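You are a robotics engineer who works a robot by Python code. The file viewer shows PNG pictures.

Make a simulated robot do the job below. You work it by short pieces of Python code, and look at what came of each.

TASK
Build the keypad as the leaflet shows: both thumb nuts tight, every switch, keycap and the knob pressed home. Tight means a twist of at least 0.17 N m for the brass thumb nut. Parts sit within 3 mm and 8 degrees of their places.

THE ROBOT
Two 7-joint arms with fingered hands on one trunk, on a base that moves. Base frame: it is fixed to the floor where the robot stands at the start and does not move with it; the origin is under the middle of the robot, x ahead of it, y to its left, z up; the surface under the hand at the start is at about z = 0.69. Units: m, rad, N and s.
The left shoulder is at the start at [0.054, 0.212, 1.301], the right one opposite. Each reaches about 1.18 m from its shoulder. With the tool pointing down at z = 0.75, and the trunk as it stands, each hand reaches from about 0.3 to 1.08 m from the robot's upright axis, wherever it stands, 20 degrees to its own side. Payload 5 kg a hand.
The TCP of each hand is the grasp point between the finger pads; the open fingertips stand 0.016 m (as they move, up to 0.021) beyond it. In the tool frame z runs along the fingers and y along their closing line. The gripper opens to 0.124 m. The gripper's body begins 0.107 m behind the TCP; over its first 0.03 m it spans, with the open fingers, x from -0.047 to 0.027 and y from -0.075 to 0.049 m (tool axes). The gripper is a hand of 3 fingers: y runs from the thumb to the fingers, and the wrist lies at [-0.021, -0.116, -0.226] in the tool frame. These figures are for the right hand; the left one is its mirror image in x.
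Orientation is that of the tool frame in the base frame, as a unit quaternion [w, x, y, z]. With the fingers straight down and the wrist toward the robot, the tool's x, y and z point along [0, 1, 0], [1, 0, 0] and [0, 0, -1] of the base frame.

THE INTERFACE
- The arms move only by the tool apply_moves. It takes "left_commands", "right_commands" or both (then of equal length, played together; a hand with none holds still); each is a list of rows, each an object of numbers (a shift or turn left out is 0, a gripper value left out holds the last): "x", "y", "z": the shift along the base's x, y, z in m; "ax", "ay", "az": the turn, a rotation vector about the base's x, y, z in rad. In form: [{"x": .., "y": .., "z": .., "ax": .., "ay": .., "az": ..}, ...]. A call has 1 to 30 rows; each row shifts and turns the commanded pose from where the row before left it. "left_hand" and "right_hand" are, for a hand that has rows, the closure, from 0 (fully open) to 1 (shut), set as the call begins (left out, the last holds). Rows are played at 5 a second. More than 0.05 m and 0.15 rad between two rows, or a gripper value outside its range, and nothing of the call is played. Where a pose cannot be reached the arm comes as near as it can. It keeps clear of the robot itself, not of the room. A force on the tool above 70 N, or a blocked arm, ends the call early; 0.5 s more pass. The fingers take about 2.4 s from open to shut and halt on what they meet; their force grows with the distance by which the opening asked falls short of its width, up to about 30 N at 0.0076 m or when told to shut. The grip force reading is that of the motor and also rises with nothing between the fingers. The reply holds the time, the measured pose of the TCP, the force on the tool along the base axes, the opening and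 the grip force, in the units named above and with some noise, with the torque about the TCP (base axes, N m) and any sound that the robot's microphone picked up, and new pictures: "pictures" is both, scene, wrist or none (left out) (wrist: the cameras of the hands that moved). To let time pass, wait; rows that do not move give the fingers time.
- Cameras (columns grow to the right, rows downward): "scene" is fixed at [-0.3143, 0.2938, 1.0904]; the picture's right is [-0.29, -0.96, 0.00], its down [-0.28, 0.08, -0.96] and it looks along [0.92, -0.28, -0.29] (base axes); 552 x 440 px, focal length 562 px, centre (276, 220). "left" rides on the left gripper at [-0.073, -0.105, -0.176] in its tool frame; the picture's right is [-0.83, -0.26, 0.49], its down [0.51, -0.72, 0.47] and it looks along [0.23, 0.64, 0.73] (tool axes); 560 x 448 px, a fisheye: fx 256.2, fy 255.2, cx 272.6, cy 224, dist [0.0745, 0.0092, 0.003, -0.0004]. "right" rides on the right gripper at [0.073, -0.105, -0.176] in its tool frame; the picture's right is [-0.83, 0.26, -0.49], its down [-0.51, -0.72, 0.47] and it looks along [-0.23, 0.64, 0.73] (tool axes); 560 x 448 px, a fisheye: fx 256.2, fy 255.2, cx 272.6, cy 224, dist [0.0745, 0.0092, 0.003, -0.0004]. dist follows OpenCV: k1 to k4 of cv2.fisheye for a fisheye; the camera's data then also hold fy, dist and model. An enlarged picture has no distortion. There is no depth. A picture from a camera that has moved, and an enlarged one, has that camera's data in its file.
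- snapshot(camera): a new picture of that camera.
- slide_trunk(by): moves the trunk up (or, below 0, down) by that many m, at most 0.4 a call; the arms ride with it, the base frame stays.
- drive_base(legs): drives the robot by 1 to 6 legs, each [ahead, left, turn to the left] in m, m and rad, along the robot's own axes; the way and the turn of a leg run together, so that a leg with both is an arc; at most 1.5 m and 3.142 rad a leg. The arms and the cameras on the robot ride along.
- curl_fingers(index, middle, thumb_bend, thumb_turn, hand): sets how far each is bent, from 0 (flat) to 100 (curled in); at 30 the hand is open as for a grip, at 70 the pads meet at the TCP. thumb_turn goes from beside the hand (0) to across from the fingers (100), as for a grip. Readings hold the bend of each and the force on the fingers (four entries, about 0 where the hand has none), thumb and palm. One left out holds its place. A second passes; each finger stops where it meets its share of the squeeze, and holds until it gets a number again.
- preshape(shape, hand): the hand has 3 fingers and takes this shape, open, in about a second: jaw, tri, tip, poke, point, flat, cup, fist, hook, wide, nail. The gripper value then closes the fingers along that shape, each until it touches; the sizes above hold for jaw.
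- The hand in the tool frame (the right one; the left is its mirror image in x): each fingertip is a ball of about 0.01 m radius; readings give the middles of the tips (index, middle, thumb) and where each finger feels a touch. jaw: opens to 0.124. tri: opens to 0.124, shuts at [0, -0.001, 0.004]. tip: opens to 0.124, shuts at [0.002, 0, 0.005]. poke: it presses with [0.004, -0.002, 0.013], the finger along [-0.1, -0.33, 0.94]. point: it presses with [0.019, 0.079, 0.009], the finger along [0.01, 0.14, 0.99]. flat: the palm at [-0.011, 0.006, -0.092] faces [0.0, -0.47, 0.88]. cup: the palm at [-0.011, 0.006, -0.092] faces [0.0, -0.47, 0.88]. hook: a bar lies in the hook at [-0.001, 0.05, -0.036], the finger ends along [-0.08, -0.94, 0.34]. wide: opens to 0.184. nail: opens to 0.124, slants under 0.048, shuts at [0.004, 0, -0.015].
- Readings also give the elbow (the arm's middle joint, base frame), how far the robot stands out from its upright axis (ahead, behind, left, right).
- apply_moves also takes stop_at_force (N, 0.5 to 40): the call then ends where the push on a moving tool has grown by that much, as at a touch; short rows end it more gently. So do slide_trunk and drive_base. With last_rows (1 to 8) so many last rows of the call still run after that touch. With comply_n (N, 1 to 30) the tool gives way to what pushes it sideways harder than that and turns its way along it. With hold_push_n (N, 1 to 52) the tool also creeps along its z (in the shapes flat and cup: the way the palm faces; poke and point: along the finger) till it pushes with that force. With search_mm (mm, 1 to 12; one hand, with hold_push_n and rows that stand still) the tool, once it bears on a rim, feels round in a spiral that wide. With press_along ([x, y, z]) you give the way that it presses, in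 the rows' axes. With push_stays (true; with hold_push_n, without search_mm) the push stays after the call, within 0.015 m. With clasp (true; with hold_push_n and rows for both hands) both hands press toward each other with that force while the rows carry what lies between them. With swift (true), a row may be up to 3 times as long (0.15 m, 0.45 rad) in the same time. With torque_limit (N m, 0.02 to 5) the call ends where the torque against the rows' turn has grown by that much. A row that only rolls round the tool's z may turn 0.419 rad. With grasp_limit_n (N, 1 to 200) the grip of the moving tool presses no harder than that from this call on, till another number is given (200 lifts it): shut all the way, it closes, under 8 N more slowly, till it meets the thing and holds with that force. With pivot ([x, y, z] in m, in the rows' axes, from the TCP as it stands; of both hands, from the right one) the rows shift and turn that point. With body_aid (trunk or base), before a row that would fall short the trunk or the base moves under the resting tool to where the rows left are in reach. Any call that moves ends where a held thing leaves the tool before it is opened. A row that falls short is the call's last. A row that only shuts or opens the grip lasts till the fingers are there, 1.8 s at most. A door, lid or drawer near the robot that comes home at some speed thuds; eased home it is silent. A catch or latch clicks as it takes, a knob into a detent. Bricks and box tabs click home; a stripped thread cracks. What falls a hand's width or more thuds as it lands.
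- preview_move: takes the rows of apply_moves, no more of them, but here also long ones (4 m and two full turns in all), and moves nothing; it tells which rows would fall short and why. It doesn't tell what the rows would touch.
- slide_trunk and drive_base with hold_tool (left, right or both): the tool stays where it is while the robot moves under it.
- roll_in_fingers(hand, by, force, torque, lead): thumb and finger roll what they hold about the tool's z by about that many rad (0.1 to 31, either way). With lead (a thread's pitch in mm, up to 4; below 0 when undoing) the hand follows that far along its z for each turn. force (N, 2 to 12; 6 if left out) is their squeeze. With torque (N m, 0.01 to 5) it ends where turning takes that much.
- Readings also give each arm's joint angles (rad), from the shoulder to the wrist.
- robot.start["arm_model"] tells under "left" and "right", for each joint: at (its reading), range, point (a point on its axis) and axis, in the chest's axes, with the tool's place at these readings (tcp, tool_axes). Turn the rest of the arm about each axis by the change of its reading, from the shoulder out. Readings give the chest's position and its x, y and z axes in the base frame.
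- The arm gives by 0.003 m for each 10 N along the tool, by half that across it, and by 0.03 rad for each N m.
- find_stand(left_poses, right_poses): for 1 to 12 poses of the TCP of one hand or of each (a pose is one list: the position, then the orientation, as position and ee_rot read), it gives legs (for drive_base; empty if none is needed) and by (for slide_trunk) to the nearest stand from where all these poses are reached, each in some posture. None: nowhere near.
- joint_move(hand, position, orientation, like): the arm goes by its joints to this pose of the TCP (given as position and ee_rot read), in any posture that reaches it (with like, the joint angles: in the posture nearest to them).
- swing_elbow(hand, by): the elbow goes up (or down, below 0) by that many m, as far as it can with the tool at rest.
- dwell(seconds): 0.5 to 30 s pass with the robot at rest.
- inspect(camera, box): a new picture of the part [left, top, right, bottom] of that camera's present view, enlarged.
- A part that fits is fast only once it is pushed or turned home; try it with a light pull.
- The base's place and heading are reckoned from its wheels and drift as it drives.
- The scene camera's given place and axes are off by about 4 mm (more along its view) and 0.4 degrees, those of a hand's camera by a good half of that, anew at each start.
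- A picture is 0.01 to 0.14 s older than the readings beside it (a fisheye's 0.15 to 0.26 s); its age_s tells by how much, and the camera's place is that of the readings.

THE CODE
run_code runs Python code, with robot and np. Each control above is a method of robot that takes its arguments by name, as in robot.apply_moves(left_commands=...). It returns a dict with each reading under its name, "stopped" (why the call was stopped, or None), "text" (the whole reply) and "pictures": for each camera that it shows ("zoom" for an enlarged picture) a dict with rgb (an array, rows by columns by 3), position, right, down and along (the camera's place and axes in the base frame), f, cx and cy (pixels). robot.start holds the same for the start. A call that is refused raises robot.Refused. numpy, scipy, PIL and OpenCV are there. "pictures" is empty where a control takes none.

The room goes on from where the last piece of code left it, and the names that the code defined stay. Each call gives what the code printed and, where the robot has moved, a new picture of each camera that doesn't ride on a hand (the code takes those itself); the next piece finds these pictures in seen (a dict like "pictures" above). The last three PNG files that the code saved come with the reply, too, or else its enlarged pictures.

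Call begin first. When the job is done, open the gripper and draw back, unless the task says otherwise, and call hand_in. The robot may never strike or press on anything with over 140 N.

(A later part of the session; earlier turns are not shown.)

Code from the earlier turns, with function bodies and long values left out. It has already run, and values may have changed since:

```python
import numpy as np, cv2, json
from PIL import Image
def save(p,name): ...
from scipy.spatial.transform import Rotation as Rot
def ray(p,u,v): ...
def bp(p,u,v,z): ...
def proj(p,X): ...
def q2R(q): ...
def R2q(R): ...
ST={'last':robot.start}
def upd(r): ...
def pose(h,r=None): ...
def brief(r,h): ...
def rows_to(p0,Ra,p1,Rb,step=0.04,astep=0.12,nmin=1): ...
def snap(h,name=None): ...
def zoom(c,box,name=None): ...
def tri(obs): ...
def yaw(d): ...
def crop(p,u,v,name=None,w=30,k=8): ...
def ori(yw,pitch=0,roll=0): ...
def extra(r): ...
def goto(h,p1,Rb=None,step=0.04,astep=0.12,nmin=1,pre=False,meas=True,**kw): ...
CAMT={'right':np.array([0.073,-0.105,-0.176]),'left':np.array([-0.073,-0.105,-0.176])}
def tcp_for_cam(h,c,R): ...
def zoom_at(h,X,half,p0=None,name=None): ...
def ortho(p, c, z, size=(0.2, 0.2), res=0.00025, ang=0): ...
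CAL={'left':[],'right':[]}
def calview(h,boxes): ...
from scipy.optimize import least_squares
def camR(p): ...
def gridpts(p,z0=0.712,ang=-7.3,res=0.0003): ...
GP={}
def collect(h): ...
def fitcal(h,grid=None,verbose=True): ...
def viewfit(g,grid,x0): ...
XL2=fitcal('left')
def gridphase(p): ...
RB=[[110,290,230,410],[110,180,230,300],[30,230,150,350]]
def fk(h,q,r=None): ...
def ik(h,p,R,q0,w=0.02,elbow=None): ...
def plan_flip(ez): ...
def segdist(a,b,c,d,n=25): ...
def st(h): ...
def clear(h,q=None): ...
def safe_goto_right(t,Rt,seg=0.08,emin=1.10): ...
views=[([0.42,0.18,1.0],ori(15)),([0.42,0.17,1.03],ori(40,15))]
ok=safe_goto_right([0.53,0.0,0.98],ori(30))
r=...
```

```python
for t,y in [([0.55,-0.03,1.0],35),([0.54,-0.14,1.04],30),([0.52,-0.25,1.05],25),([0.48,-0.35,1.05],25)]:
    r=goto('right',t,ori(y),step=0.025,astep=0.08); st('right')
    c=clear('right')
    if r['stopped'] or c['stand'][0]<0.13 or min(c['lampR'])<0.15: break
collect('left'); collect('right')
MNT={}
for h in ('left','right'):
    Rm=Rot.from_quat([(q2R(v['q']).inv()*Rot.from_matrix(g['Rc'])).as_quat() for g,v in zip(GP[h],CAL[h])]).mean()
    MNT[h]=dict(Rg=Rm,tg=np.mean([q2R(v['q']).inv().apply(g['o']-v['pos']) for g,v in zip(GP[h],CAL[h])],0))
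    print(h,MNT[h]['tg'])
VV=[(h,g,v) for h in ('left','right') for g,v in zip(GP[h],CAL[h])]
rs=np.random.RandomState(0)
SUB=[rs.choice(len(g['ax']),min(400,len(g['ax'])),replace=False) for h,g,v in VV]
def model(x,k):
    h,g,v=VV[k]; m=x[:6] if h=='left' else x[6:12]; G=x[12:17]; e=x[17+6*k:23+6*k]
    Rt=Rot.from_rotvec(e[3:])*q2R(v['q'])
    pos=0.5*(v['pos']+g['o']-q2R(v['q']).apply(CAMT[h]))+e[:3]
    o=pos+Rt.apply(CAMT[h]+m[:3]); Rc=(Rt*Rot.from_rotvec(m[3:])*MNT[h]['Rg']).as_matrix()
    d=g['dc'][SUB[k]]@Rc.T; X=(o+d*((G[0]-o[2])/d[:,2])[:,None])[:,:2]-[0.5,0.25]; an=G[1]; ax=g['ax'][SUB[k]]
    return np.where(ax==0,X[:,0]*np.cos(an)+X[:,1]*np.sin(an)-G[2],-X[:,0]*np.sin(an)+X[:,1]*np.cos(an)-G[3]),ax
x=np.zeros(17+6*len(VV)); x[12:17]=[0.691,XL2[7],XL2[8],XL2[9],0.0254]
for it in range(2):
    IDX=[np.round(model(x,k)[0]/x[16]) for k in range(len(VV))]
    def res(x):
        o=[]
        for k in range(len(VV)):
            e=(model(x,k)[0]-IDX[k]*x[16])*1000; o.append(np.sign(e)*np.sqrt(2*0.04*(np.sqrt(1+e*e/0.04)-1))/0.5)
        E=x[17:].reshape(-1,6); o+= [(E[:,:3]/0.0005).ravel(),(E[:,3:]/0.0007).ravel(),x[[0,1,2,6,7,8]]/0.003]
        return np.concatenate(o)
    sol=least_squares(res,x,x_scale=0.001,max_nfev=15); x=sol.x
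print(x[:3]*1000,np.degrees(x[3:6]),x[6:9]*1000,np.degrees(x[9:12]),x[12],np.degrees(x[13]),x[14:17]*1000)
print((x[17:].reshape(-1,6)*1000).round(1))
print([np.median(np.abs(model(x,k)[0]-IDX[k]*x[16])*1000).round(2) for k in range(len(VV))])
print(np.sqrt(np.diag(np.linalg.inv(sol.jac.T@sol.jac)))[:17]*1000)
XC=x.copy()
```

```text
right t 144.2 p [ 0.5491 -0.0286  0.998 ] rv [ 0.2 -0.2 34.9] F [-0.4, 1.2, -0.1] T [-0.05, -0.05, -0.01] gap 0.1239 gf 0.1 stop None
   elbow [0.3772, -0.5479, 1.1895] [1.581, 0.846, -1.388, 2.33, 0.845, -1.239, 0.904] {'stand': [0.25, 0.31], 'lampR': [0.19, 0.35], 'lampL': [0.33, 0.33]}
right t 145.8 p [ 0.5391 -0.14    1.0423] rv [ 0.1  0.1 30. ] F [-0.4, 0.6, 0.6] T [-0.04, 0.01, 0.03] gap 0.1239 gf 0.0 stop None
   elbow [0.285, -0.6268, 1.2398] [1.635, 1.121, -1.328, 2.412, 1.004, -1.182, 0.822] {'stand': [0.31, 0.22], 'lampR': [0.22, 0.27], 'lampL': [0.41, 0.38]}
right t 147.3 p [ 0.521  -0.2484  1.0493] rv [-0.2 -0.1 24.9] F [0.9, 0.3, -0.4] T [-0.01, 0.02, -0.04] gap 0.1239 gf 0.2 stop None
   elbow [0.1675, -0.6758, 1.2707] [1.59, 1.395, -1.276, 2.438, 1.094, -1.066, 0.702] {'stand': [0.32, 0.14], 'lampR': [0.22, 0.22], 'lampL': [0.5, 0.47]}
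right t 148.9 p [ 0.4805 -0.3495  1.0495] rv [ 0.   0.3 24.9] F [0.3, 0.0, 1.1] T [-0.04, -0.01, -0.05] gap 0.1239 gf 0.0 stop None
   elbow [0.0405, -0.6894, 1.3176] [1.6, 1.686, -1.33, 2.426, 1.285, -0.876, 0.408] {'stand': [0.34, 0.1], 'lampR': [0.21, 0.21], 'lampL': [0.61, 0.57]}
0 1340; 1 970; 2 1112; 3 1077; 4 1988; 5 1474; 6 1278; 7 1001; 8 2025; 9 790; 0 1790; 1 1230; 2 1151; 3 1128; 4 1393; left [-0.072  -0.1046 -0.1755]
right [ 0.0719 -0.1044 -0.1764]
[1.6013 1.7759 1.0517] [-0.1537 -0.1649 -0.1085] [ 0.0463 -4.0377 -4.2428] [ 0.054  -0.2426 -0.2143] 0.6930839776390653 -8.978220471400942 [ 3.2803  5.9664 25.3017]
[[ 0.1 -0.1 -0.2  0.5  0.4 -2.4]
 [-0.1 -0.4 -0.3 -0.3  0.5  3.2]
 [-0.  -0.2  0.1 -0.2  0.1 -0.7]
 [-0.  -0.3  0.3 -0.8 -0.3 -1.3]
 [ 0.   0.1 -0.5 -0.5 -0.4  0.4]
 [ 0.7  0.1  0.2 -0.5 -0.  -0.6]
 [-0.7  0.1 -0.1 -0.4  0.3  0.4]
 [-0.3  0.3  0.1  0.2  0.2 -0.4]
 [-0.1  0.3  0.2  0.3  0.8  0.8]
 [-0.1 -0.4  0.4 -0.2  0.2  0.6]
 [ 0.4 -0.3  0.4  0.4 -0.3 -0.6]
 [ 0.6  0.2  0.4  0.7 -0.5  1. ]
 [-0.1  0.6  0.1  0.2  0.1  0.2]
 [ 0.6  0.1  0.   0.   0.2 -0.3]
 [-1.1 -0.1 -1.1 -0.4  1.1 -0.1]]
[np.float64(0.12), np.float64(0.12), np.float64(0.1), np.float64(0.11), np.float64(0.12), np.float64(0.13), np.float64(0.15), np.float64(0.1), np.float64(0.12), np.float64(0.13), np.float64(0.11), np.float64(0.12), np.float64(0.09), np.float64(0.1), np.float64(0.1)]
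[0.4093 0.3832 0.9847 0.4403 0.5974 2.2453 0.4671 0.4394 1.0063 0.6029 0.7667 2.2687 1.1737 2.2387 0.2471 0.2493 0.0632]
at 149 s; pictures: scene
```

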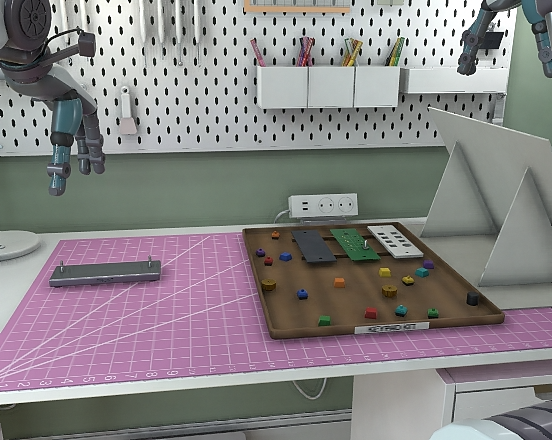

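```python
MNT['left'].update(t=CAMT['left']+XC[:3],R=Rot.from_rotvec(XC[3:6])*MNT['left']['Rg'])
MNT['right'].update(t=CAMT['right']+XC[6:9],R=Rot.from_rotvec(XC[9:12])*MNT['right']['Rg'])
GRID=XC[12:17].copy(); ZM=GRID[0]
def fix(p,h,r=None):
    r=r or ST['last']; Rt=q2R(r[h+'_ee_rot'])
    pos=0.5*(np.array(r[h+'_position'])+np.array(p['position'])-Rt.apply(CAMT[h]))
    q=dict(p); Rc=(Rt*MNT[h]['R']).as_matrix()
    q.update(position=pos+Rt.apply(MNT[h]['t']),right=Rc[:,0],down=Rc[:,1],along=Rc[:,2],tcp=pos,Rt=Rt,hand=h); return q
def nominal(h):
    pos,Rt=pose(h); Rc=(Rt*MNT[h]['R']).as_matrix()
    return dict(position=pos+Rt.apply(MNT[h]['t']),right=Rc[:,0],down=Rc[:,1],along=Rc[:,2],f=256.2,fy=255.2,cx=272.6,cy=224.,dist=np.array([0.0745,0.0092,0.003,-0.0004]),model='fisheye')
def settle(): return upd(robot.dwell(seconds=0.5))
def csnap(h,name=None): return fix(snap(h,name),h)
def czoom(h,X,rad,name=None):
    n=nominal(h); X=np.array(X,float); half=np.clip(256*rad/np.linalg.norm(X-n['position']),12,220)
    return fix(zoom_at(h,X,half,n,name),h)
def show(ims,name,h=None):
    ims=[i['rgb'] if isinstance(i,dict) else i for i in ims]; H=max(i.shape[0] for i in ims)
    Image.fromarray(np.hstack([np.pad(i,((0,H-i.shape[0]),(0,0),(0,0))) for i in ims])).save(name)
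def gl(t,Rt,**kw):
    kw.setdefault('step',0.03); kw.setdefault('astep',0.1)
    r=goto('left',t,Rt,**kw)
    if r['left_elbow'][2]>1.13 and r['left_joint angles'][1]<1.45 and t[2]>0.76:
        r=upd(robot.swing_elbow(hand='left',by=1.03-r['left_elbow'][2]))
    return r
Rt=ori(-9); gl(tcp_for_cam('left',[0.52,0.24,0.98],Rt),Rt); settle(); st('left')
CA=[czoom('left',[0.65,0.30,0.705],0.11),czoom('left',[0.635,0.225,0.71],0.03),czoom('left',[0.66,0.375,0.71],0.03)]
show(CA,'z.png')
Rt=ori(-90); gl(tcp_for_cam('left',[0.58,0.42,0.98],Rt),Rt); settle(); st('left')
CB=[czoom('left',[0.65,0.30,0.705],0.11),czoom('left',[0.635,0.225,0.71],0.03),czoom('left',[0.66,0.375,0.71],0.03)]
show(CB,'z2.png')
```

```text
left t 150.6 p [0.635  0.2942 0.8073] rv [ 0.   0.  -8.9] F [1.0, 0.0, 0.2] T [-0.01, -0.02, 0.01] gap 0.1236 gf 0.1 stop None
   elbow [0.1352, 0.5359, 0.9609] [0.506, 0.771, -0.325, 2.009, 0.553, -1.194, 0.408] {'stand': [0.67, 0.66], 'lampR': [0.81, 0.81], 'lampL': [0.35, 0.35]}
left t 154.5 p [0.6545 0.3168 0.8009] rv [ -0.3   0.1 -89.9] F [-0.2, -0.4, -0.6] T [0.01, 0.0, -0.03] gap 0.1236 gf 0.1 stop None
   elbow [0.2475, 0.5499, 1.0235] [0.892, 0.826, -0.564, 1.522, 1.555, -1.421, -1.267] {'stand': [0.68, 0.69], 'lampR': [0.85, 0.89], 'lampL': [0.29, 0.29]}
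at 155 s; pictures: scene, z.png, z2.png
```

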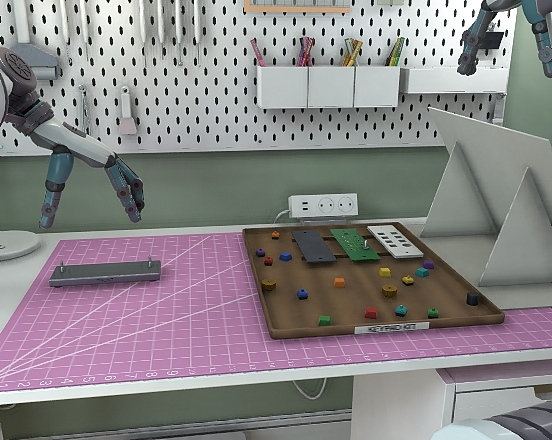

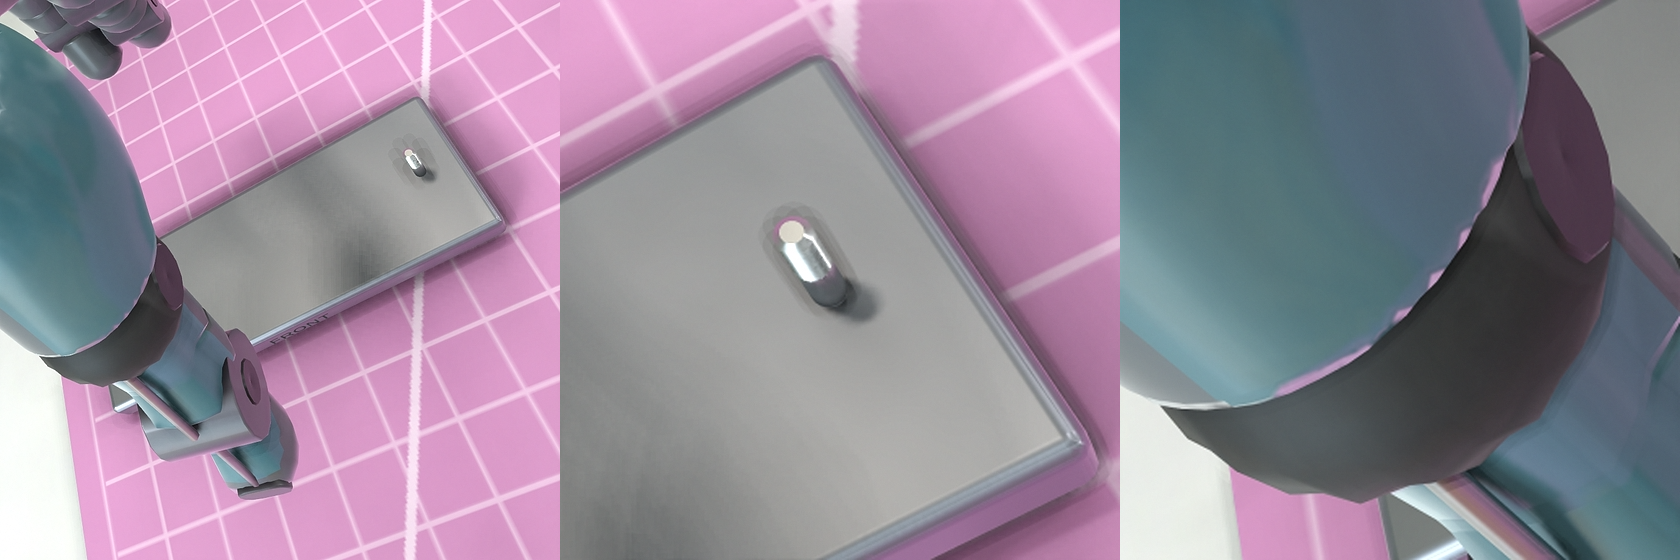

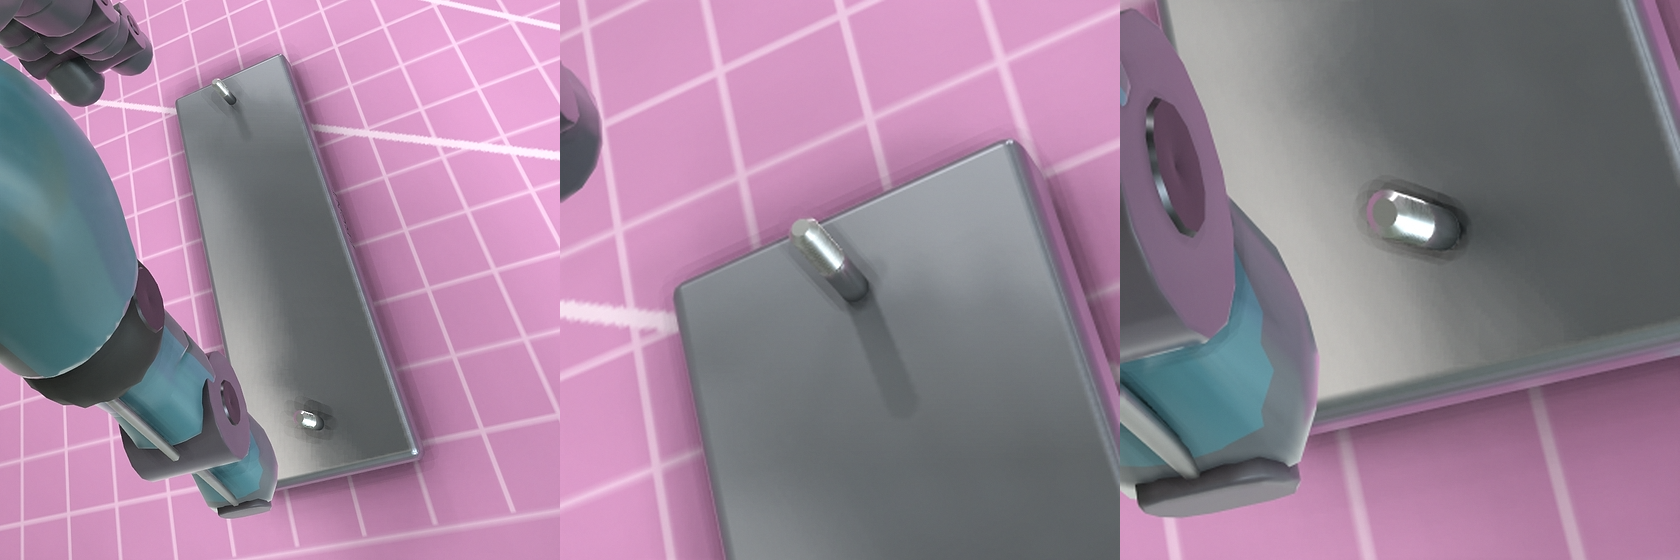

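```python
Rt=ori(-30); gl(tcp_for_cam('left',[0.55,0.43,0.97],Rt),Rt); settle(); st('left')
CC=[czoom('left',[0.65,0.30,0.705],0.11),czoom('left',[0.635,0.225,0.71],0.03),czoom('left',[0.66,0.375,0.71],0.03)]
show(CC,'z.png')
print(tri([(CA[1],232,232),(CB[1],242,230)]),tri([(CA[1],270,288),(CB[1],292,288)]))
```

```text
left t 157.6 p [0.6775 0.4405 0.7932] rv [  0.   -0.2 -30.4] F [-0.7, -0.3, -0.4] T [-0.01, 0.01, 0.0] gap 0.1236 gf 0.0 stop None
   elbow [0.1559, 0.6022, 1.0417] [0.609, 0.981, -0.351, 1.651, 1.197, -0.942, -0.333] {'stand': [0.68, 0.81], 'lampR': [0.85, 0.98], 'lampL': [0.34, 0.34]}
(array([0.6337, 0.2273, 0.7282]), [1.6, 1.3]) (array([0.6337, 0.227 , 0.7083]), [4.2, 3.3])
at 158 s; pictures: scene, z.png
```

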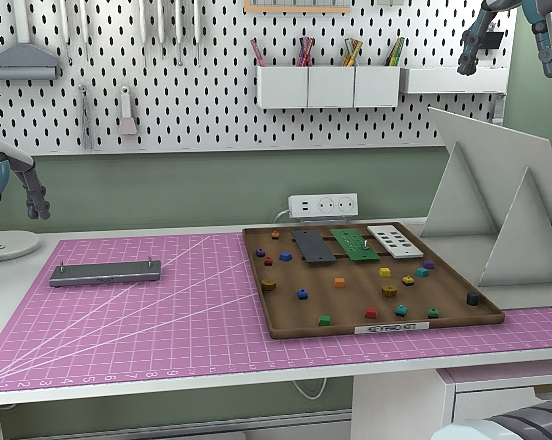

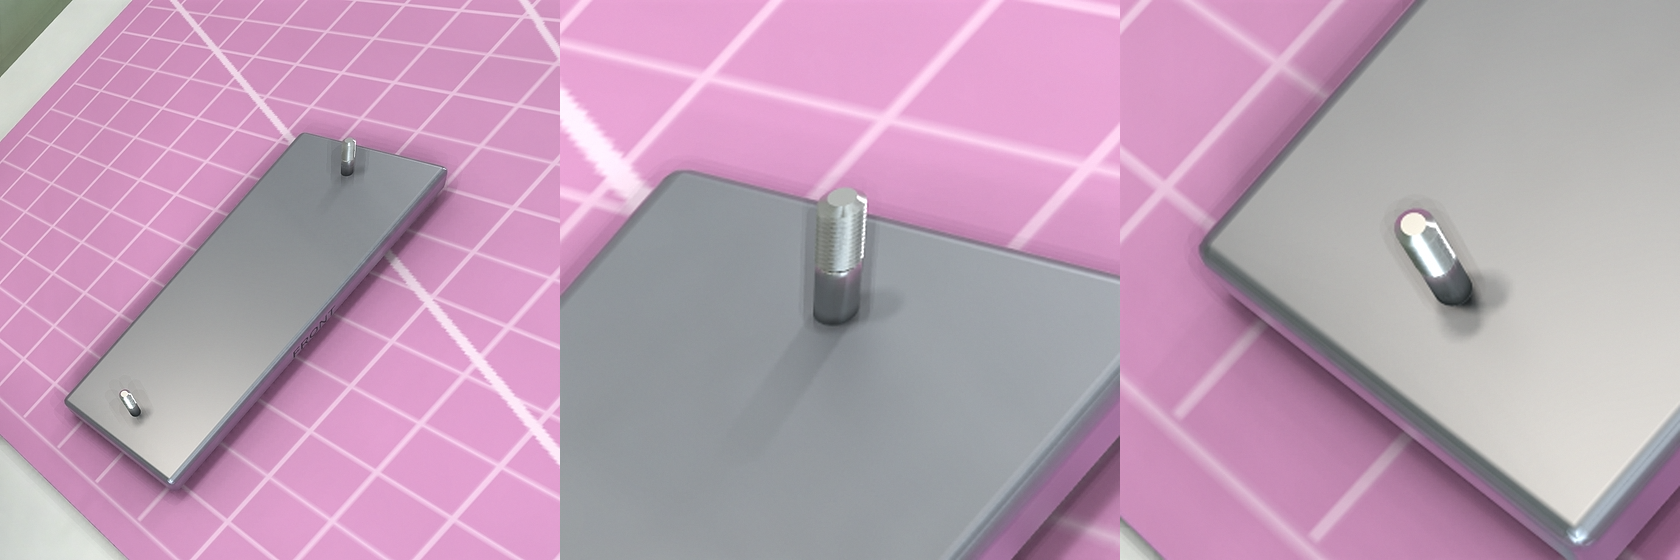

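```python
def applyd(p,e):
    dR=Rot.from_rotvec(e[3:]); q=dict(p)
    q.update(position=p['position']+e[:3],right=dR.apply(p['right']),down=dR.apply(p['down']),along=dR.apply(p['along']))
    if 'tcp' in p:
        q['Rt']=dR*p['Rt']; q['tcp']=q['position']-q['Rt'].apply(MNT[p['hand']]['t'])
    return q
def locate(ps,use=None,verbose=True):
    use=ps if use is None else use
    P=[gridpts(p,ZM,-9.0) for p in use]; P=[q for q in P if len(q)]
    if not P: print('no grid'); return ps
    P=np.vstack(P); o=ps[0]['position']; d=P[:,:3]-o; ax=P[:,3]; an=GRID[1]
    def s(e):
        dd=Rot.from_rotvec(e[3:]).apply(d); oo=o+e[:3]; X=(oo+dd*((ZM-oo[2])/dd[:,2])[:,None])[:,:2]-[0.5,0.25]
        return np.where(ax==0,X[:,0]*np.cos(an)+X[:,1]*np.sin(an)-GRID[2],-X[:,0]*np.sin(an)+X[:,1]*np.cos(an)-GRID[3])
    idx=np.round(s(np.zeros(6))/GRID[4]); w=min(1,np.sqrt(400/len(P)))
    def res(e):
        r=(s(e)-idx*GRID[4])*1000
        return np.concatenate([w*np.sign(r)*np.sqrt(2*0.04*(np.sqrt(1+r*r/0.04)-1))/0.5,e[:3]/0.0007,e[3:]/[0.0007,0.0007,0.0015]])
    e=least_squares(res,np.zeros(6),x_scale=0.001).x
    if verbose: print('locate',len(P),(e*1000).round(2),np.median(np.abs(s(e)-idx*GRID[4])*1000).round(2))
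    return [applyd(p,e) for p in ps]
CA=locate(CA,CA[:1]);CB=locate(CB,CB[:1]);CC=locate(CC,CC[:1])
sR=tri([(CA[1],232,232),(CB[1],242,230),(CC[1],282,198)]); sL=tri([(CB[2],266,214),(CC[2],292,223)])
print(sR,sL,np.linalg.norm(sR[0]-sL[0]),np.degrees(np.arctan2(-(sL[0]-sR[0])[0],(sL[0]-sR[0])[1])))
print('base',tri([(CA[1],270,288),(CB[1],292,288),(CC[1],276,311)]))
print('corner FR',tri([(CA[1],513,437),(CB[1],450,144)]),'corner FL',tri([(CB[0],416,452),(CC[0],172,483)]))
show([ortho(c[0],[0.645,0.30],0.708,(0.12,0.22),0.0003,-9) for c in (CB,CC)],'z.png')
```

```text
locate 519 [-0.14  0.    0.28  0.07 -0.63  1.03] 0.08
locate 548 [-0.32  0.51  0.55 -0.95  0.02 -2.7 ] 0.09
locate 1036 [-0.5   0.72  0.68 -0.24 -0.54  1.24] 0.09
(array([0.633 , 0.2276, 0.7296]), [0.6, 1.4, 1.3]) (array([0.6524, 0.3746, 0.7323]), [0.3, 0.3]) 0.1483703445713941 -7.511311809932638
base (array([0.6331, 0.2273, 0.7092]), [0.9, 2.1, 1.7])
corner FR (array([0.6014, 0.2166, 0.7077]), [4.0, 2.8]) corner FL (array([0.6255, 0.3929, 0.704 ]), [0.0, 0.0])
at 158 s; pictures: z.png
```

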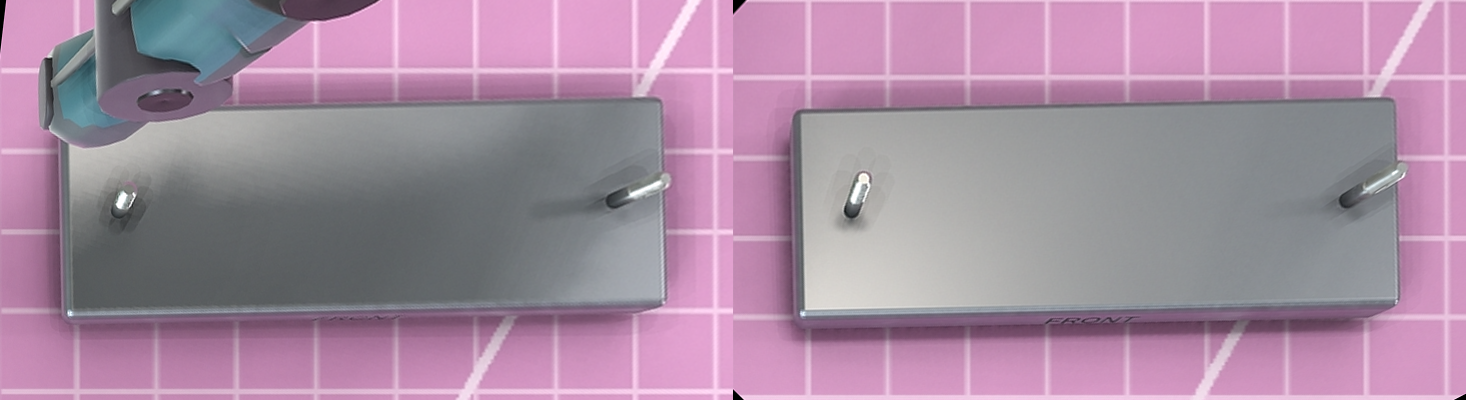

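```python
ZT=0.70
def trayview(c,Rt,targets):
    gl(tcp_for_cam('left',c,Rt),Rt); settle(); st('left')
    return [czoom('left',list(t[:2])+[ZT],t[2]) for t in targets]
gl([0.64,0.25,0.86],ori(-60))
TA=trayview([0.62,0.02,1.02],ori(-80),[(0.72,-0.17,0.12),(0.70,-0.03,0.1),(0.55,-0.17,0.12),(0.52,0.0,0.1),(0.58,0.12,0.07)])
show(TA[:3],'z.png'); show(TA[3:],'z2.png')
```

```text
left t 162.8 p [ 0.708  -0.0733  0.8442] rv [ -0.6   0.3 -79.6] F [-0.1, 0.2, 0.5] T [0.0, 0.0, 0.0] gap 0.1236 gf 0.1 stop None
   elbow [0.3906, 0.335, 0.9808] [1.119, 0.316, -0.829, 1.518, 1.119, -1.297, -0.604] {'stand': [0.43, 0.31], 'lampR': [0.53, 0.53], 'lampL': [0.26, 0.26]}
at 163 s; pictures: scene, z.png, z2.png
```

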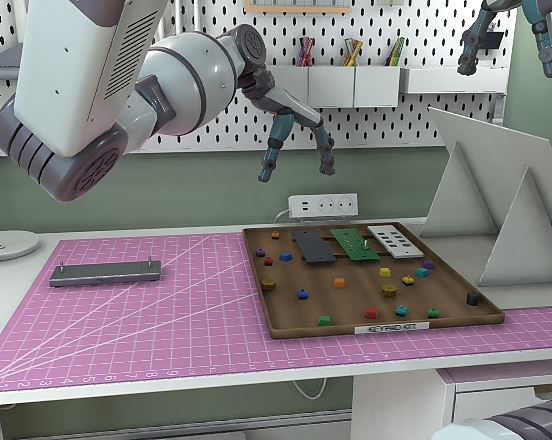

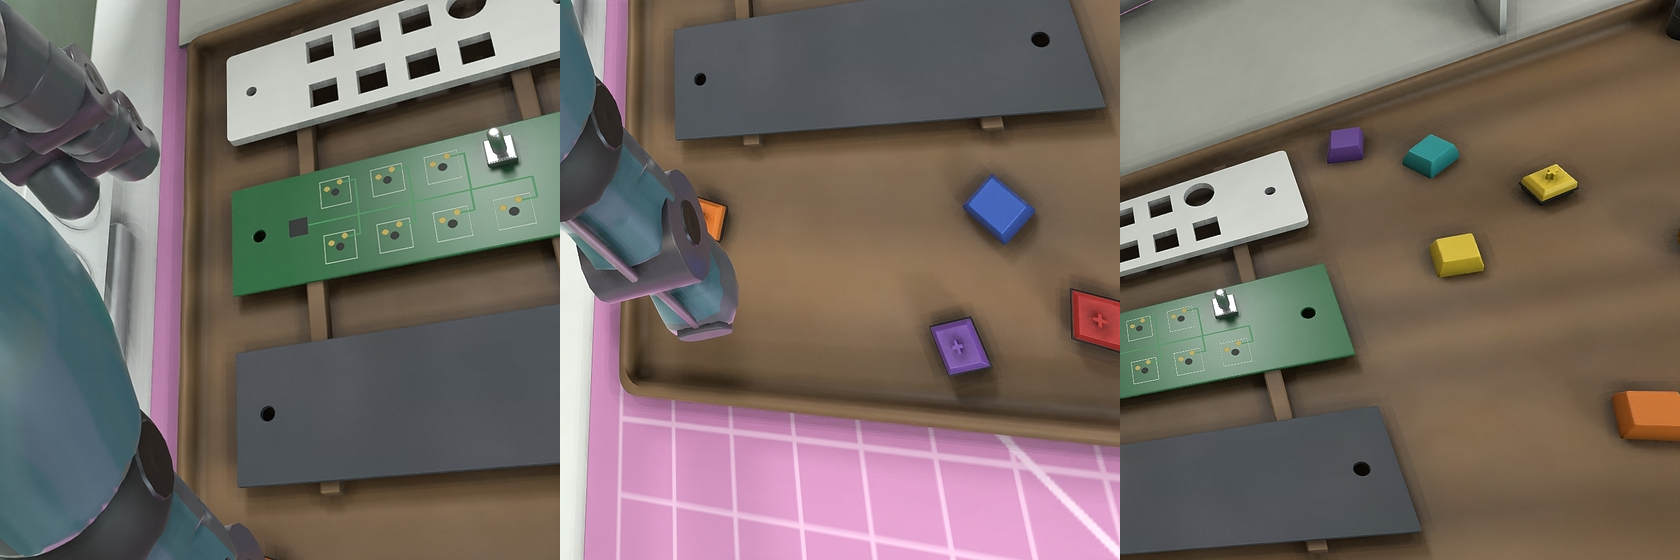

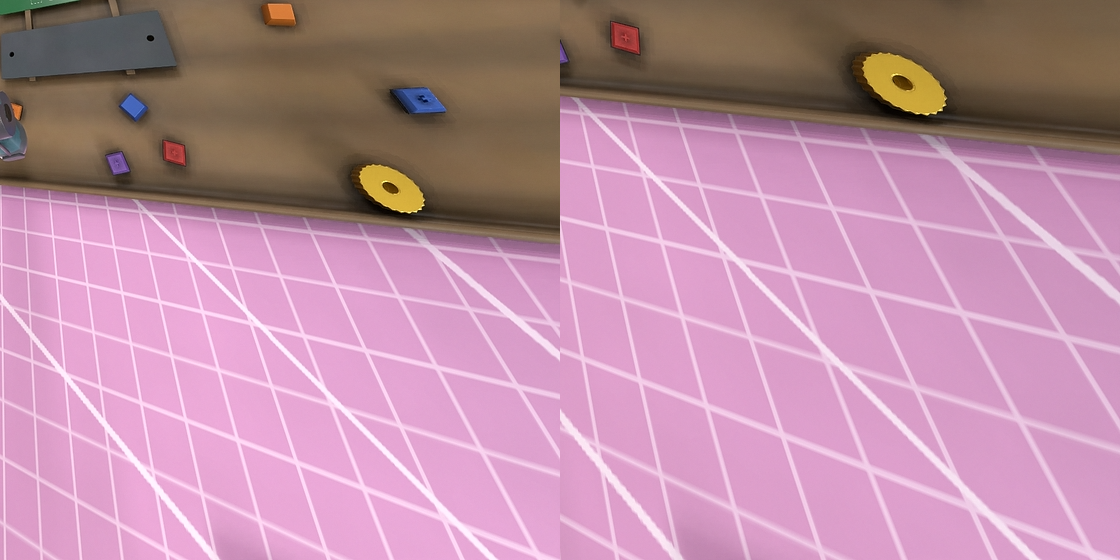

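```python
TA=locate(TA,TA[3:])
TB=trayview([0.50,-0.10,1.02],ori(-30),[(0.72,-0.17,0.13),(0.70,-0.03,0.1),(0.55,-0.17,0.09),(0.43,-0.18,0.07)])
TC=trayview([0.36,0.03,1.02],ori(-40),[(0.42,-0.16,0.1),(0.55,-0.17,0.1),(0.46,0.0,0.08),(0.70,-0.15,0.13)])
def mosaic(ps,c,z,size,res,ang=0):
    out=None
    for p in sorted(ps,key=lambda p:p['f']):
        o=ortho(p,c,z,size,res,ang); q=dict(p); q['rgb']=np.full(p['rgb'].shape[:2],255,np.uint8); m=ortho(q,c,z,size,res,ang)>250
        if out is None: out=np.zeros_like(o)
        out[m]=o[m]
    return out
show([mosaic(T,[0.59,-0.12],0.703,(0.54,0.44),0.0007) for T in (TB,TC)],'z.png')
show(TB[:3],'z2.png'); show(TC[:3],'z3.png')
```

```text
locate 1086 [ 2.1   0.6  -0.41  0.44 -1.1  -0.69] 0.16
left t 165.6 p [ 0.6297 -0.087   0.846 ] rv [  0.2   0.3 -30.4] F [0.5, 0.4, 0.7] T [-0.02, -0.03, -0.02] gap 0.1236 gf 0.1 stop None
   elbow [0.3023, 0.3252, 0.9074] [0.874, 0.288, -0.822, 1.934, 0.344, -1.443, 0.424] {'stand': [0.35, 0.29], 'lampR': [0.48, 0.48], 'lampL': [0.32, 0.32]}
left t 167.8 p [0.4891 0.0171 0.8425] rv [  0.    0.  -39.8] F [0.7, 0.0, 0.5] T [0.01, 0.0, 0.0] gap 0.1236 gf 0.0 stop None
   elbow [0.1948, 0.4626, 0.917] [0.654, 0.602, -0.771, 2.302, 0.466, -1.374, 0.351] {'stand': [0.45, 0.37], 'lampR': [0.62, 0.62], 'lampL': [0.38, 0.38]}
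at 168 s; pictures: scene, z.png, z2.png, z3.png
```

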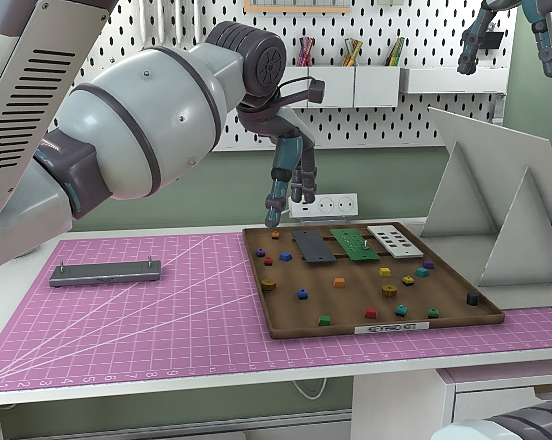

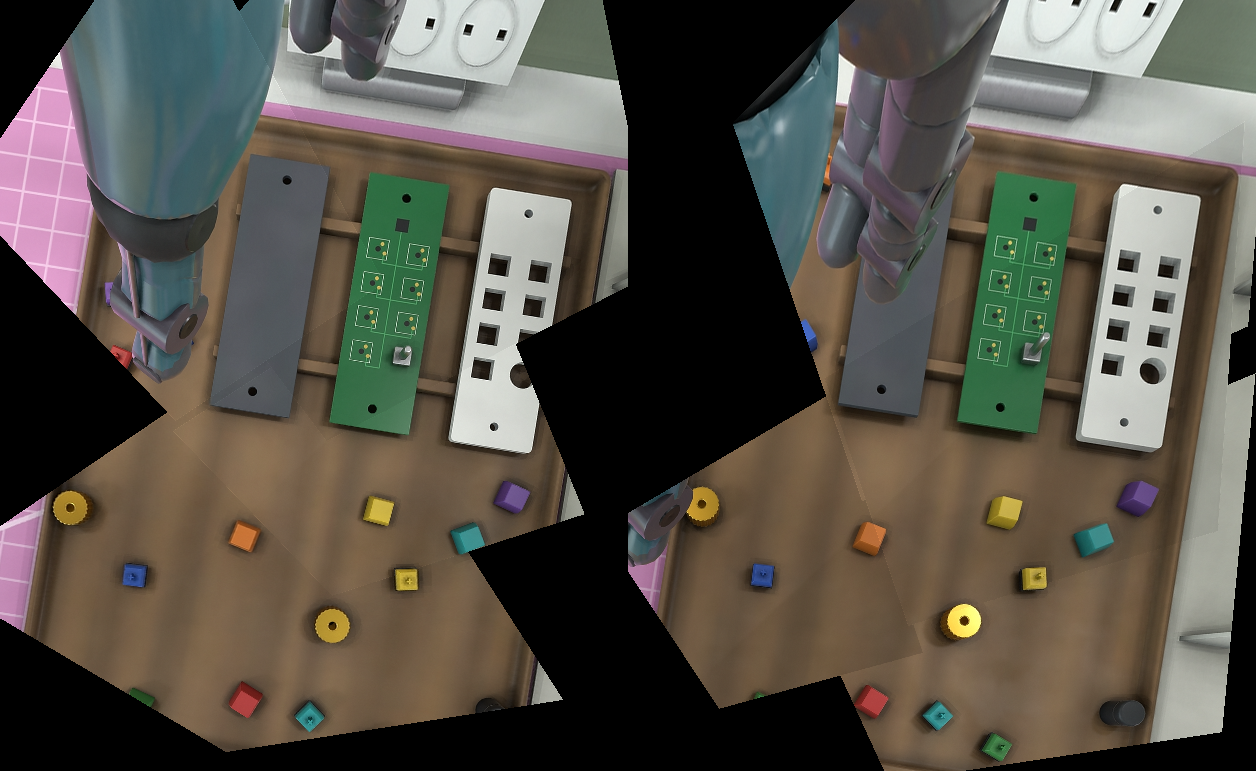

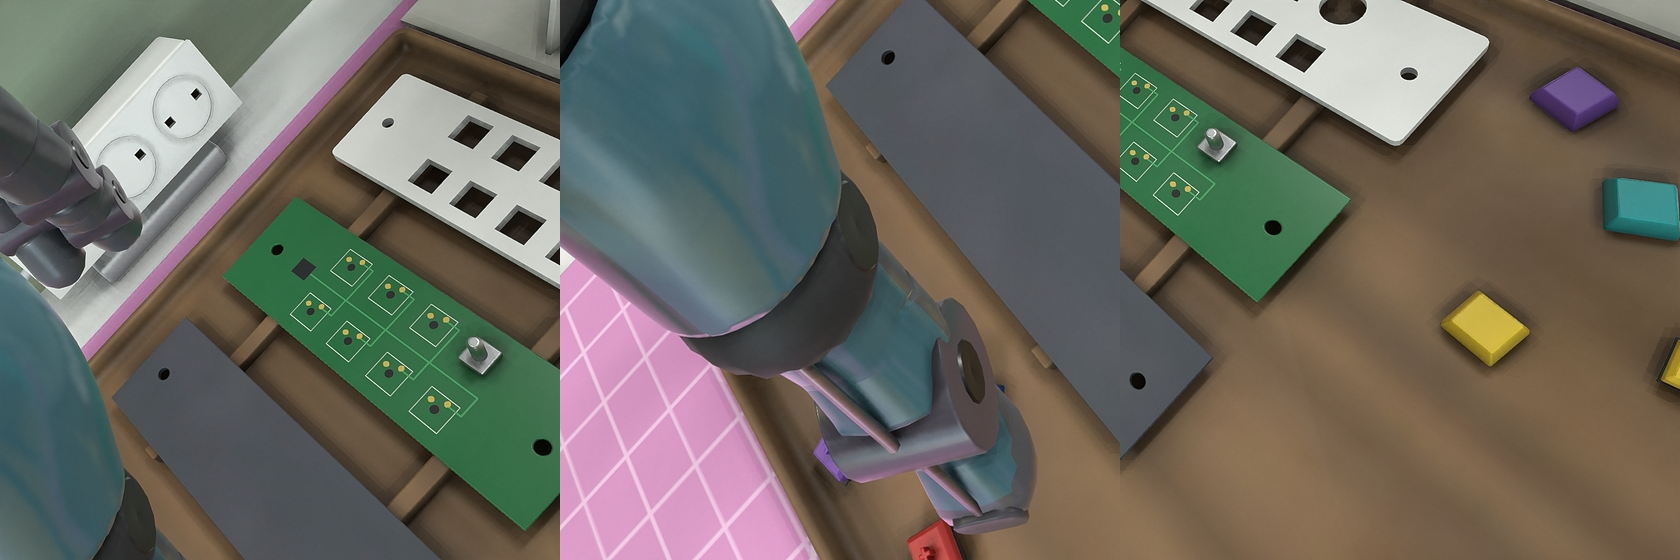

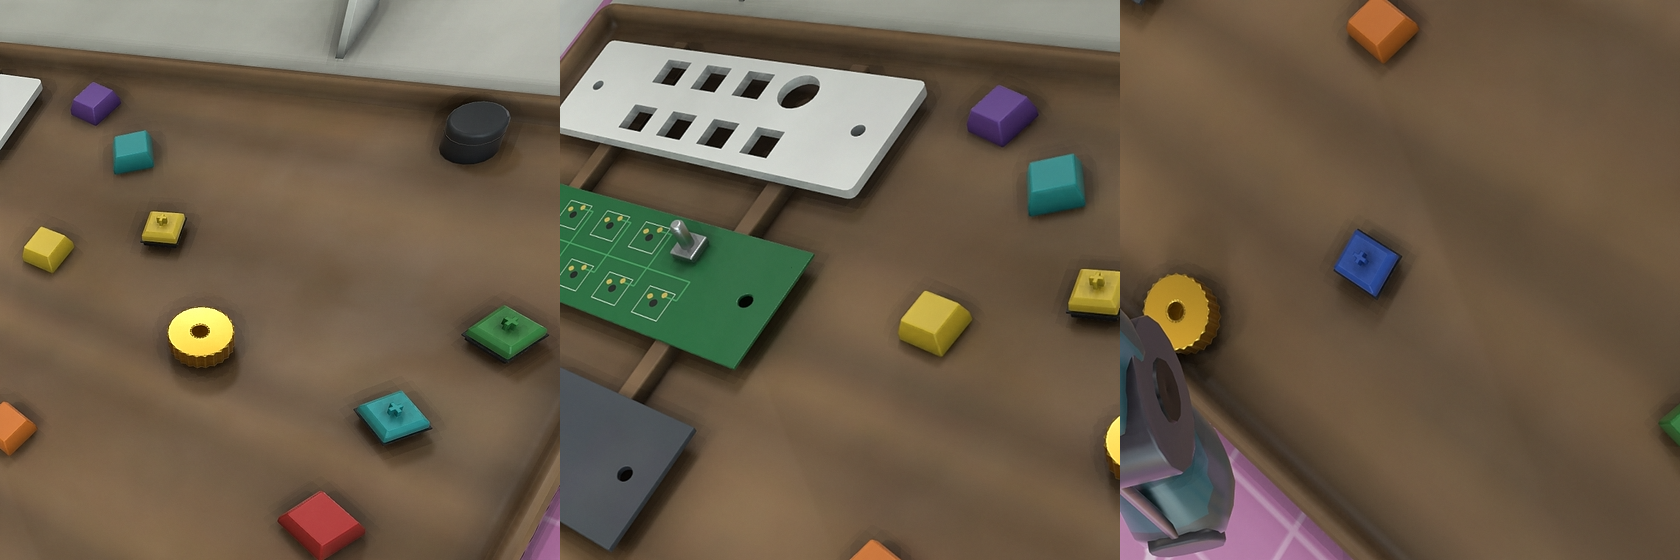

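```python
F={}
F['padF']=tri([(TA[0],267,413),(TA[1],140,79),(TB[0],163,374),(TB[1],328,57)])
F['padN']=tri([(TA[1],480,39),(TA[2],241,468),(TB[2],17,381),(TC[1],64,474)])
F['pcbF']=tri([(TA[0],259,236),(TB[0],277,250)])
F['pcbN']=tri([(TA[2],188,313),(TB[0],542,447),(TB[2],153,227),(TC[1],185,301)])
F['plF']=tri([(TA[0],251,91),(TB[0],388,123),(TC[1],38,85)])
F['plN']=tri([(TA[2],150,191),(TB[2],289,74),(TC[1],298,130)])
F['shaft']=tri([(TA[2],103,294),(TB[2],93,134),(TC[1],117,226)])
F['ycap_bot']=tri([(TB[2],370,366),(TC[1],379,356),(TA[2],316,277)])
F['ysw_stem']=tri([(TC[0],162,218),(TA[2],432,173)])
F['gusset']=tri([(TC[0],341,56),(TA[2],383,35)])
for k,v in F.items(): print(k,v)
for a in ('pad','pcb','pl'):
    d=F[a+'F'][0]-F[a+'N'][0]; print(a,np.linalg.norm(d),np.degrees(np.arctan2(d[1],d[0])),(F[a+'F'][0]+F[a+'N'][0])/2)
show([mosaic(TA[:3],[0.65,-0.135],0.703,(0.22,0.30),0.0003,-9)],'z.png')
```

```text
padF (array([ 0.7335, -0.1012,  0.704 ]), [0.7, 0.1, 0.6, 0.6])
padN (array([ 0.5858, -0.0771,  0.7055]), [0.6, 1.0, 1.2, 0.9])
pcbF (array([ 0.7219, -0.1851,  0.7021]), [0.6, 0.6])
pcbN (array([ 0.574 , -0.1607,  0.7037]), [0.7, 0.9, 1.2, 1.3])
plF (array([ 0.7087, -0.2682,  0.7066]), [0.6, 1.5, 1.1])
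plN (array([ 0.561 , -0.2438,  0.7076]), [0.7, 2.2, 1.1])
shaft (array([ 0.6088, -0.1803,  0.7202]), [1.3, 1.8, 1.3])
ycap_bot (array([ 0.503 , -0.1638,  0.6806]), [30.8, 1.8, 20.7])
ysw_stem (array([ 0.4551, -0.1853,  0.7092]), [0.1, 0.1])
gusset (array([ 0.414 , -0.2962,  0.6936]), [1.9, 1.4])
pad 0.14962514729996054 -9.254209322136923 [ 0.6597 -0.0891  0.7048]
pcb 0.14992018913632488 -9.382246227518797 [ 0.648  -0.1729  0.7029]
pl 0.14965998068133257 -9.375088324368225 [ 0.6348 -0.256   0.7071]
at 168 s; pictures: z.png
```

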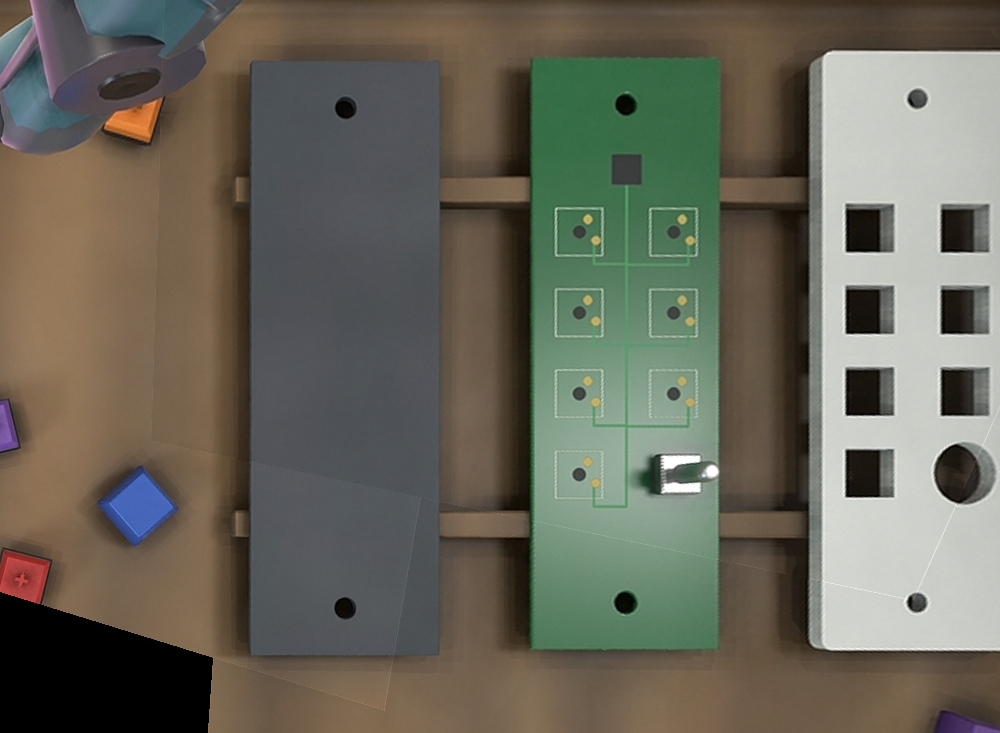

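```python
gl([0.55,0.15,0.84],ori(-20))
def grip(c,n=1,h='left',**kw):
    r=upd(robot.apply_moves(**{h+'_commands':[{}]*n,h+'_hand':c},**kw)); extra(r); return r
TIPS={}
ims=[]
for sh in ('jaw','tip','nail'):
    upd(robot.preshape(shape=sh,hand='left')); TIPS[sh]=[]
    for c in (0,0.2,0.35,0.45,0.55,0.65,0.72,0.8,0.88,0.95):
        r=grip(c); r=settle(); TIPS[sh].append((c,r['left_finger_gap'],np.array(r['left_fingertips'])))
        print(sh,c,r['left_finger_gap'],r['left_fingertips'],r['left_bend'])
        if c==0.8: ims.append(czoom('left',pose('left')[0],0.05)); 
    grip(0)
show(ims,'z.png')
```

```text
jaw 0 0.1236 [[-0.0087, 0.0712, 0.0043], [0.0162, 0.0717, 0.0053], [0.0003, -0.0713, 0.0013]] [30.0, 30.0, 30.0, 97.0]
jaw 0.2 0.0971 [[-0.0073, 0.0591, 0.0052], [0.0143, 0.0597, 0.0042], [0.0003, -0.0602, 0.0028]] [38.0, 38.0, 39.0, 98.0]
jaw 0.35 0.0821 [[-0.0077, 0.0495, 0.0049], [0.0159, 0.051, 0.005], [0.0, -0.0518, 0.0033]] [44.0, 44.0, 43.0, 99.0]
jaw 0.45 0.0688 [[-0.0086, 0.0423, 0.0046], [0.0155, 0.0432, 0.005], [-0.0001, -0.0454, 0.0038]] [48.0, 48.0, 47.0, 100.0]
jaw 0.55 0.0544 [[-0.0084, 0.0372, 0.0058], [0.016, 0.0372, 0.0047], [-0.0004, -0.0381, 0.0039]] [52.0, 52.0, 53.0, 100.0]
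jaw 0.65 0.0417 [[-0.0086, 0.032, 0.005], [0.0151, 0.0316, 0.006], [0.0002, -0.0331, 0.0037]] [55.0, 56.0, 57.0, 100.0]
jaw 0.72 0.0337 [[-0.0088, 0.0272, 0.0052], [0.0166, 0.0274, 0.0043], [-0.0003, -0.0273, 0.0041]] [59.0, 59.0, 59.0, 100.0]
jaw 0.8 0.0247 [[-0.0083, 0.0223, 0.0046], [0.0155, 0.022, 0.0041], [0.0002, -0.023, 0.0042]] [62.0, 62.0, 62.0, 100.0]
jaw 0.88 0.0135 [[-0.0086, 0.0175, 0.005], [0.0157, 0.0167, 0.0048], [-0.0003, -0.018, 0.003]] [65.0, 65.0, 66.0, 100.0]
jaw 0.95 0.0061 [[-0.0082, 0.0124, 0.0051], [0.0166, 0.0124, 0.0042], [-0.0001, -0.0135, 0.0031]] [68.0, 68.0, 68.0, 100.0]
tip 0 0.1137 [[-0.0016, 0.0658, 0.0052], [0.0131, -0.0047, -0.0556], [-0.0016, -0.073, 0.0012]] [32.0, 93.0, 33.0, 97.0]
tip 0.2 0.095 [[0.0001, 0.0558, 0.0053], [0.0133, -0.0037, -0.0568], [0.0005, -0.0577, 0.0043]] [39.0, 93.0, 41.0, 100.0]
tip 0.35 0.0813 [[0.0003, 0.0496, 0.0046], [0.0133, -0.0037, -0.0568], [0.0002, -0.0517, 0.004]] [43.0, 93.0, 44.0, 99.0]
tip 0.45 0.068 [[0.0001, 0.0444, 0.0046], [0.0132, -0.0035, -0.0561], [-0.0008, -0.0444, 0.0037]] [47.0, 93.0, 48.0, 100.0]
tip 0.55 0.0559 [[-0.0001, 0.0375, 0.0054], [0.0131, -0.0037, -0.0571], [-0.0002, -0.0395, 0.0038]] [51.0, 93.0, 52.0, 100.0]
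tip 0.65 0.0452 [[-0.0014, 0.0321, 0.005], [0.0131, -0.0037, -0.0571], [-0.0004, -0.0322, 0.0028]] [55.0, 93.0, 56.0, 100.0]
tip 0.72 0.0341 [[-0.0004, 0.0272, 0.0055], [0.0134, -0.0036, -0.0567], [0.0, -0.0278, 0.004]] [58.0, 93.0, 59.0, 100.0]
tip 0.8 0.0251 [[-0.0022, 0.0216, 0.0052], [0.0122, -0.0038, -0.0572], [-0.0004, -0.0235, 0.0037]] [61.0, 93.0, 62.0, 100.0]
tip 0.88 0.0145 [[-0.0024, 0.017, 0.0046], [0.0126, -0.0037, -0.057], [-0.0003, -0.0183, 0.0034]] [64.0, 93.0, 65.0, 100.0]
tip 0.95 0.0054 [[-0.0032, 0.013, 0.0049], [0.0126, -0.0038, -0.0558], [0.0008, -0.0147, 0.0046]] [66.0, 93.0, 68.0, 100.0]
nail 0 0.114 [[-0.0004, 0.0676, 0.0045], [0.0126, -0.0038, -0.0558], [0.0001, -0.0722, 0.0021]] [32.0, 93.0, 33.0, 97.0]
nail 0.2 0.0994 [[0.0001, 0.0593, 0.005], [0.0126, -0.0038, -0.0558], [-0.0002, -0.0607, 0.0037]] [37.0, 93.0, 38.0, 98.0]
nail 0.35 0.08 [[0.0002, 0.0498, 0.005], [0.0125, -0.0039, -0.0577], [-0.0002, -0.0513, 0.0033]] [44.0, 93.0, 45.0, 99.0]
nail 0.45 0.0694 [[0.0002, 0.0435, 0.0017], [0.0128, -0.0044, -0.0568], [-0.0017, -0.0448, 0.0017]] [49.0, 93.0, 50.0, 100.0]
nail 0.55 0.0556 [[-0.0018, 0.0372, -0.0079], [0.0131, -0.0036, -0.0568], [-0.0003, -0.0393, -0.0098]] [58.0, 93.0, 42.0, 100.0]
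nail 0.65 0.0438 [[-0.0045, 0.0318, -0.016], [0.0131, -0.0036, -0.0568], [-0.0028, -0.0325, -0.0162]] [66.0, 93.0, 47.0, 100.0]
nail 0.72 0.0341 [[-0.004, 0.0266, -0.0138], [0.0131, -0.0036, -0.0568], [-0.0038, -0.0281, -0.017]] [70.0, 93.0, 50.0, 100.0]
nail 0.8 0.0243 [[-0.005, 0.0209, -0.0151], [0.0131, -0.0036, -0.0568], [-0.0039, -0.0234, -0.0159]] [72.0, 93.0, 50.0, 100.0]
nail 0.88 0.0136 [[-0.0047, 0.0179, -0.0137], [0.0131, -0.0036, -0.0568], [-0.0032, -0.0175, -0.0157]] [73.0, 93.0, 50.0, 100.0]
nail 0.95 0.005 [[-0.0062, 0.0135, -0.0142], [0.0136, -0.0057, -0.0572], [-0.0021, -0.0133, -0.0162]] [74.0, 93.0, 50.0, 100.0]
at 234 s; pictures: scene, z.png
```

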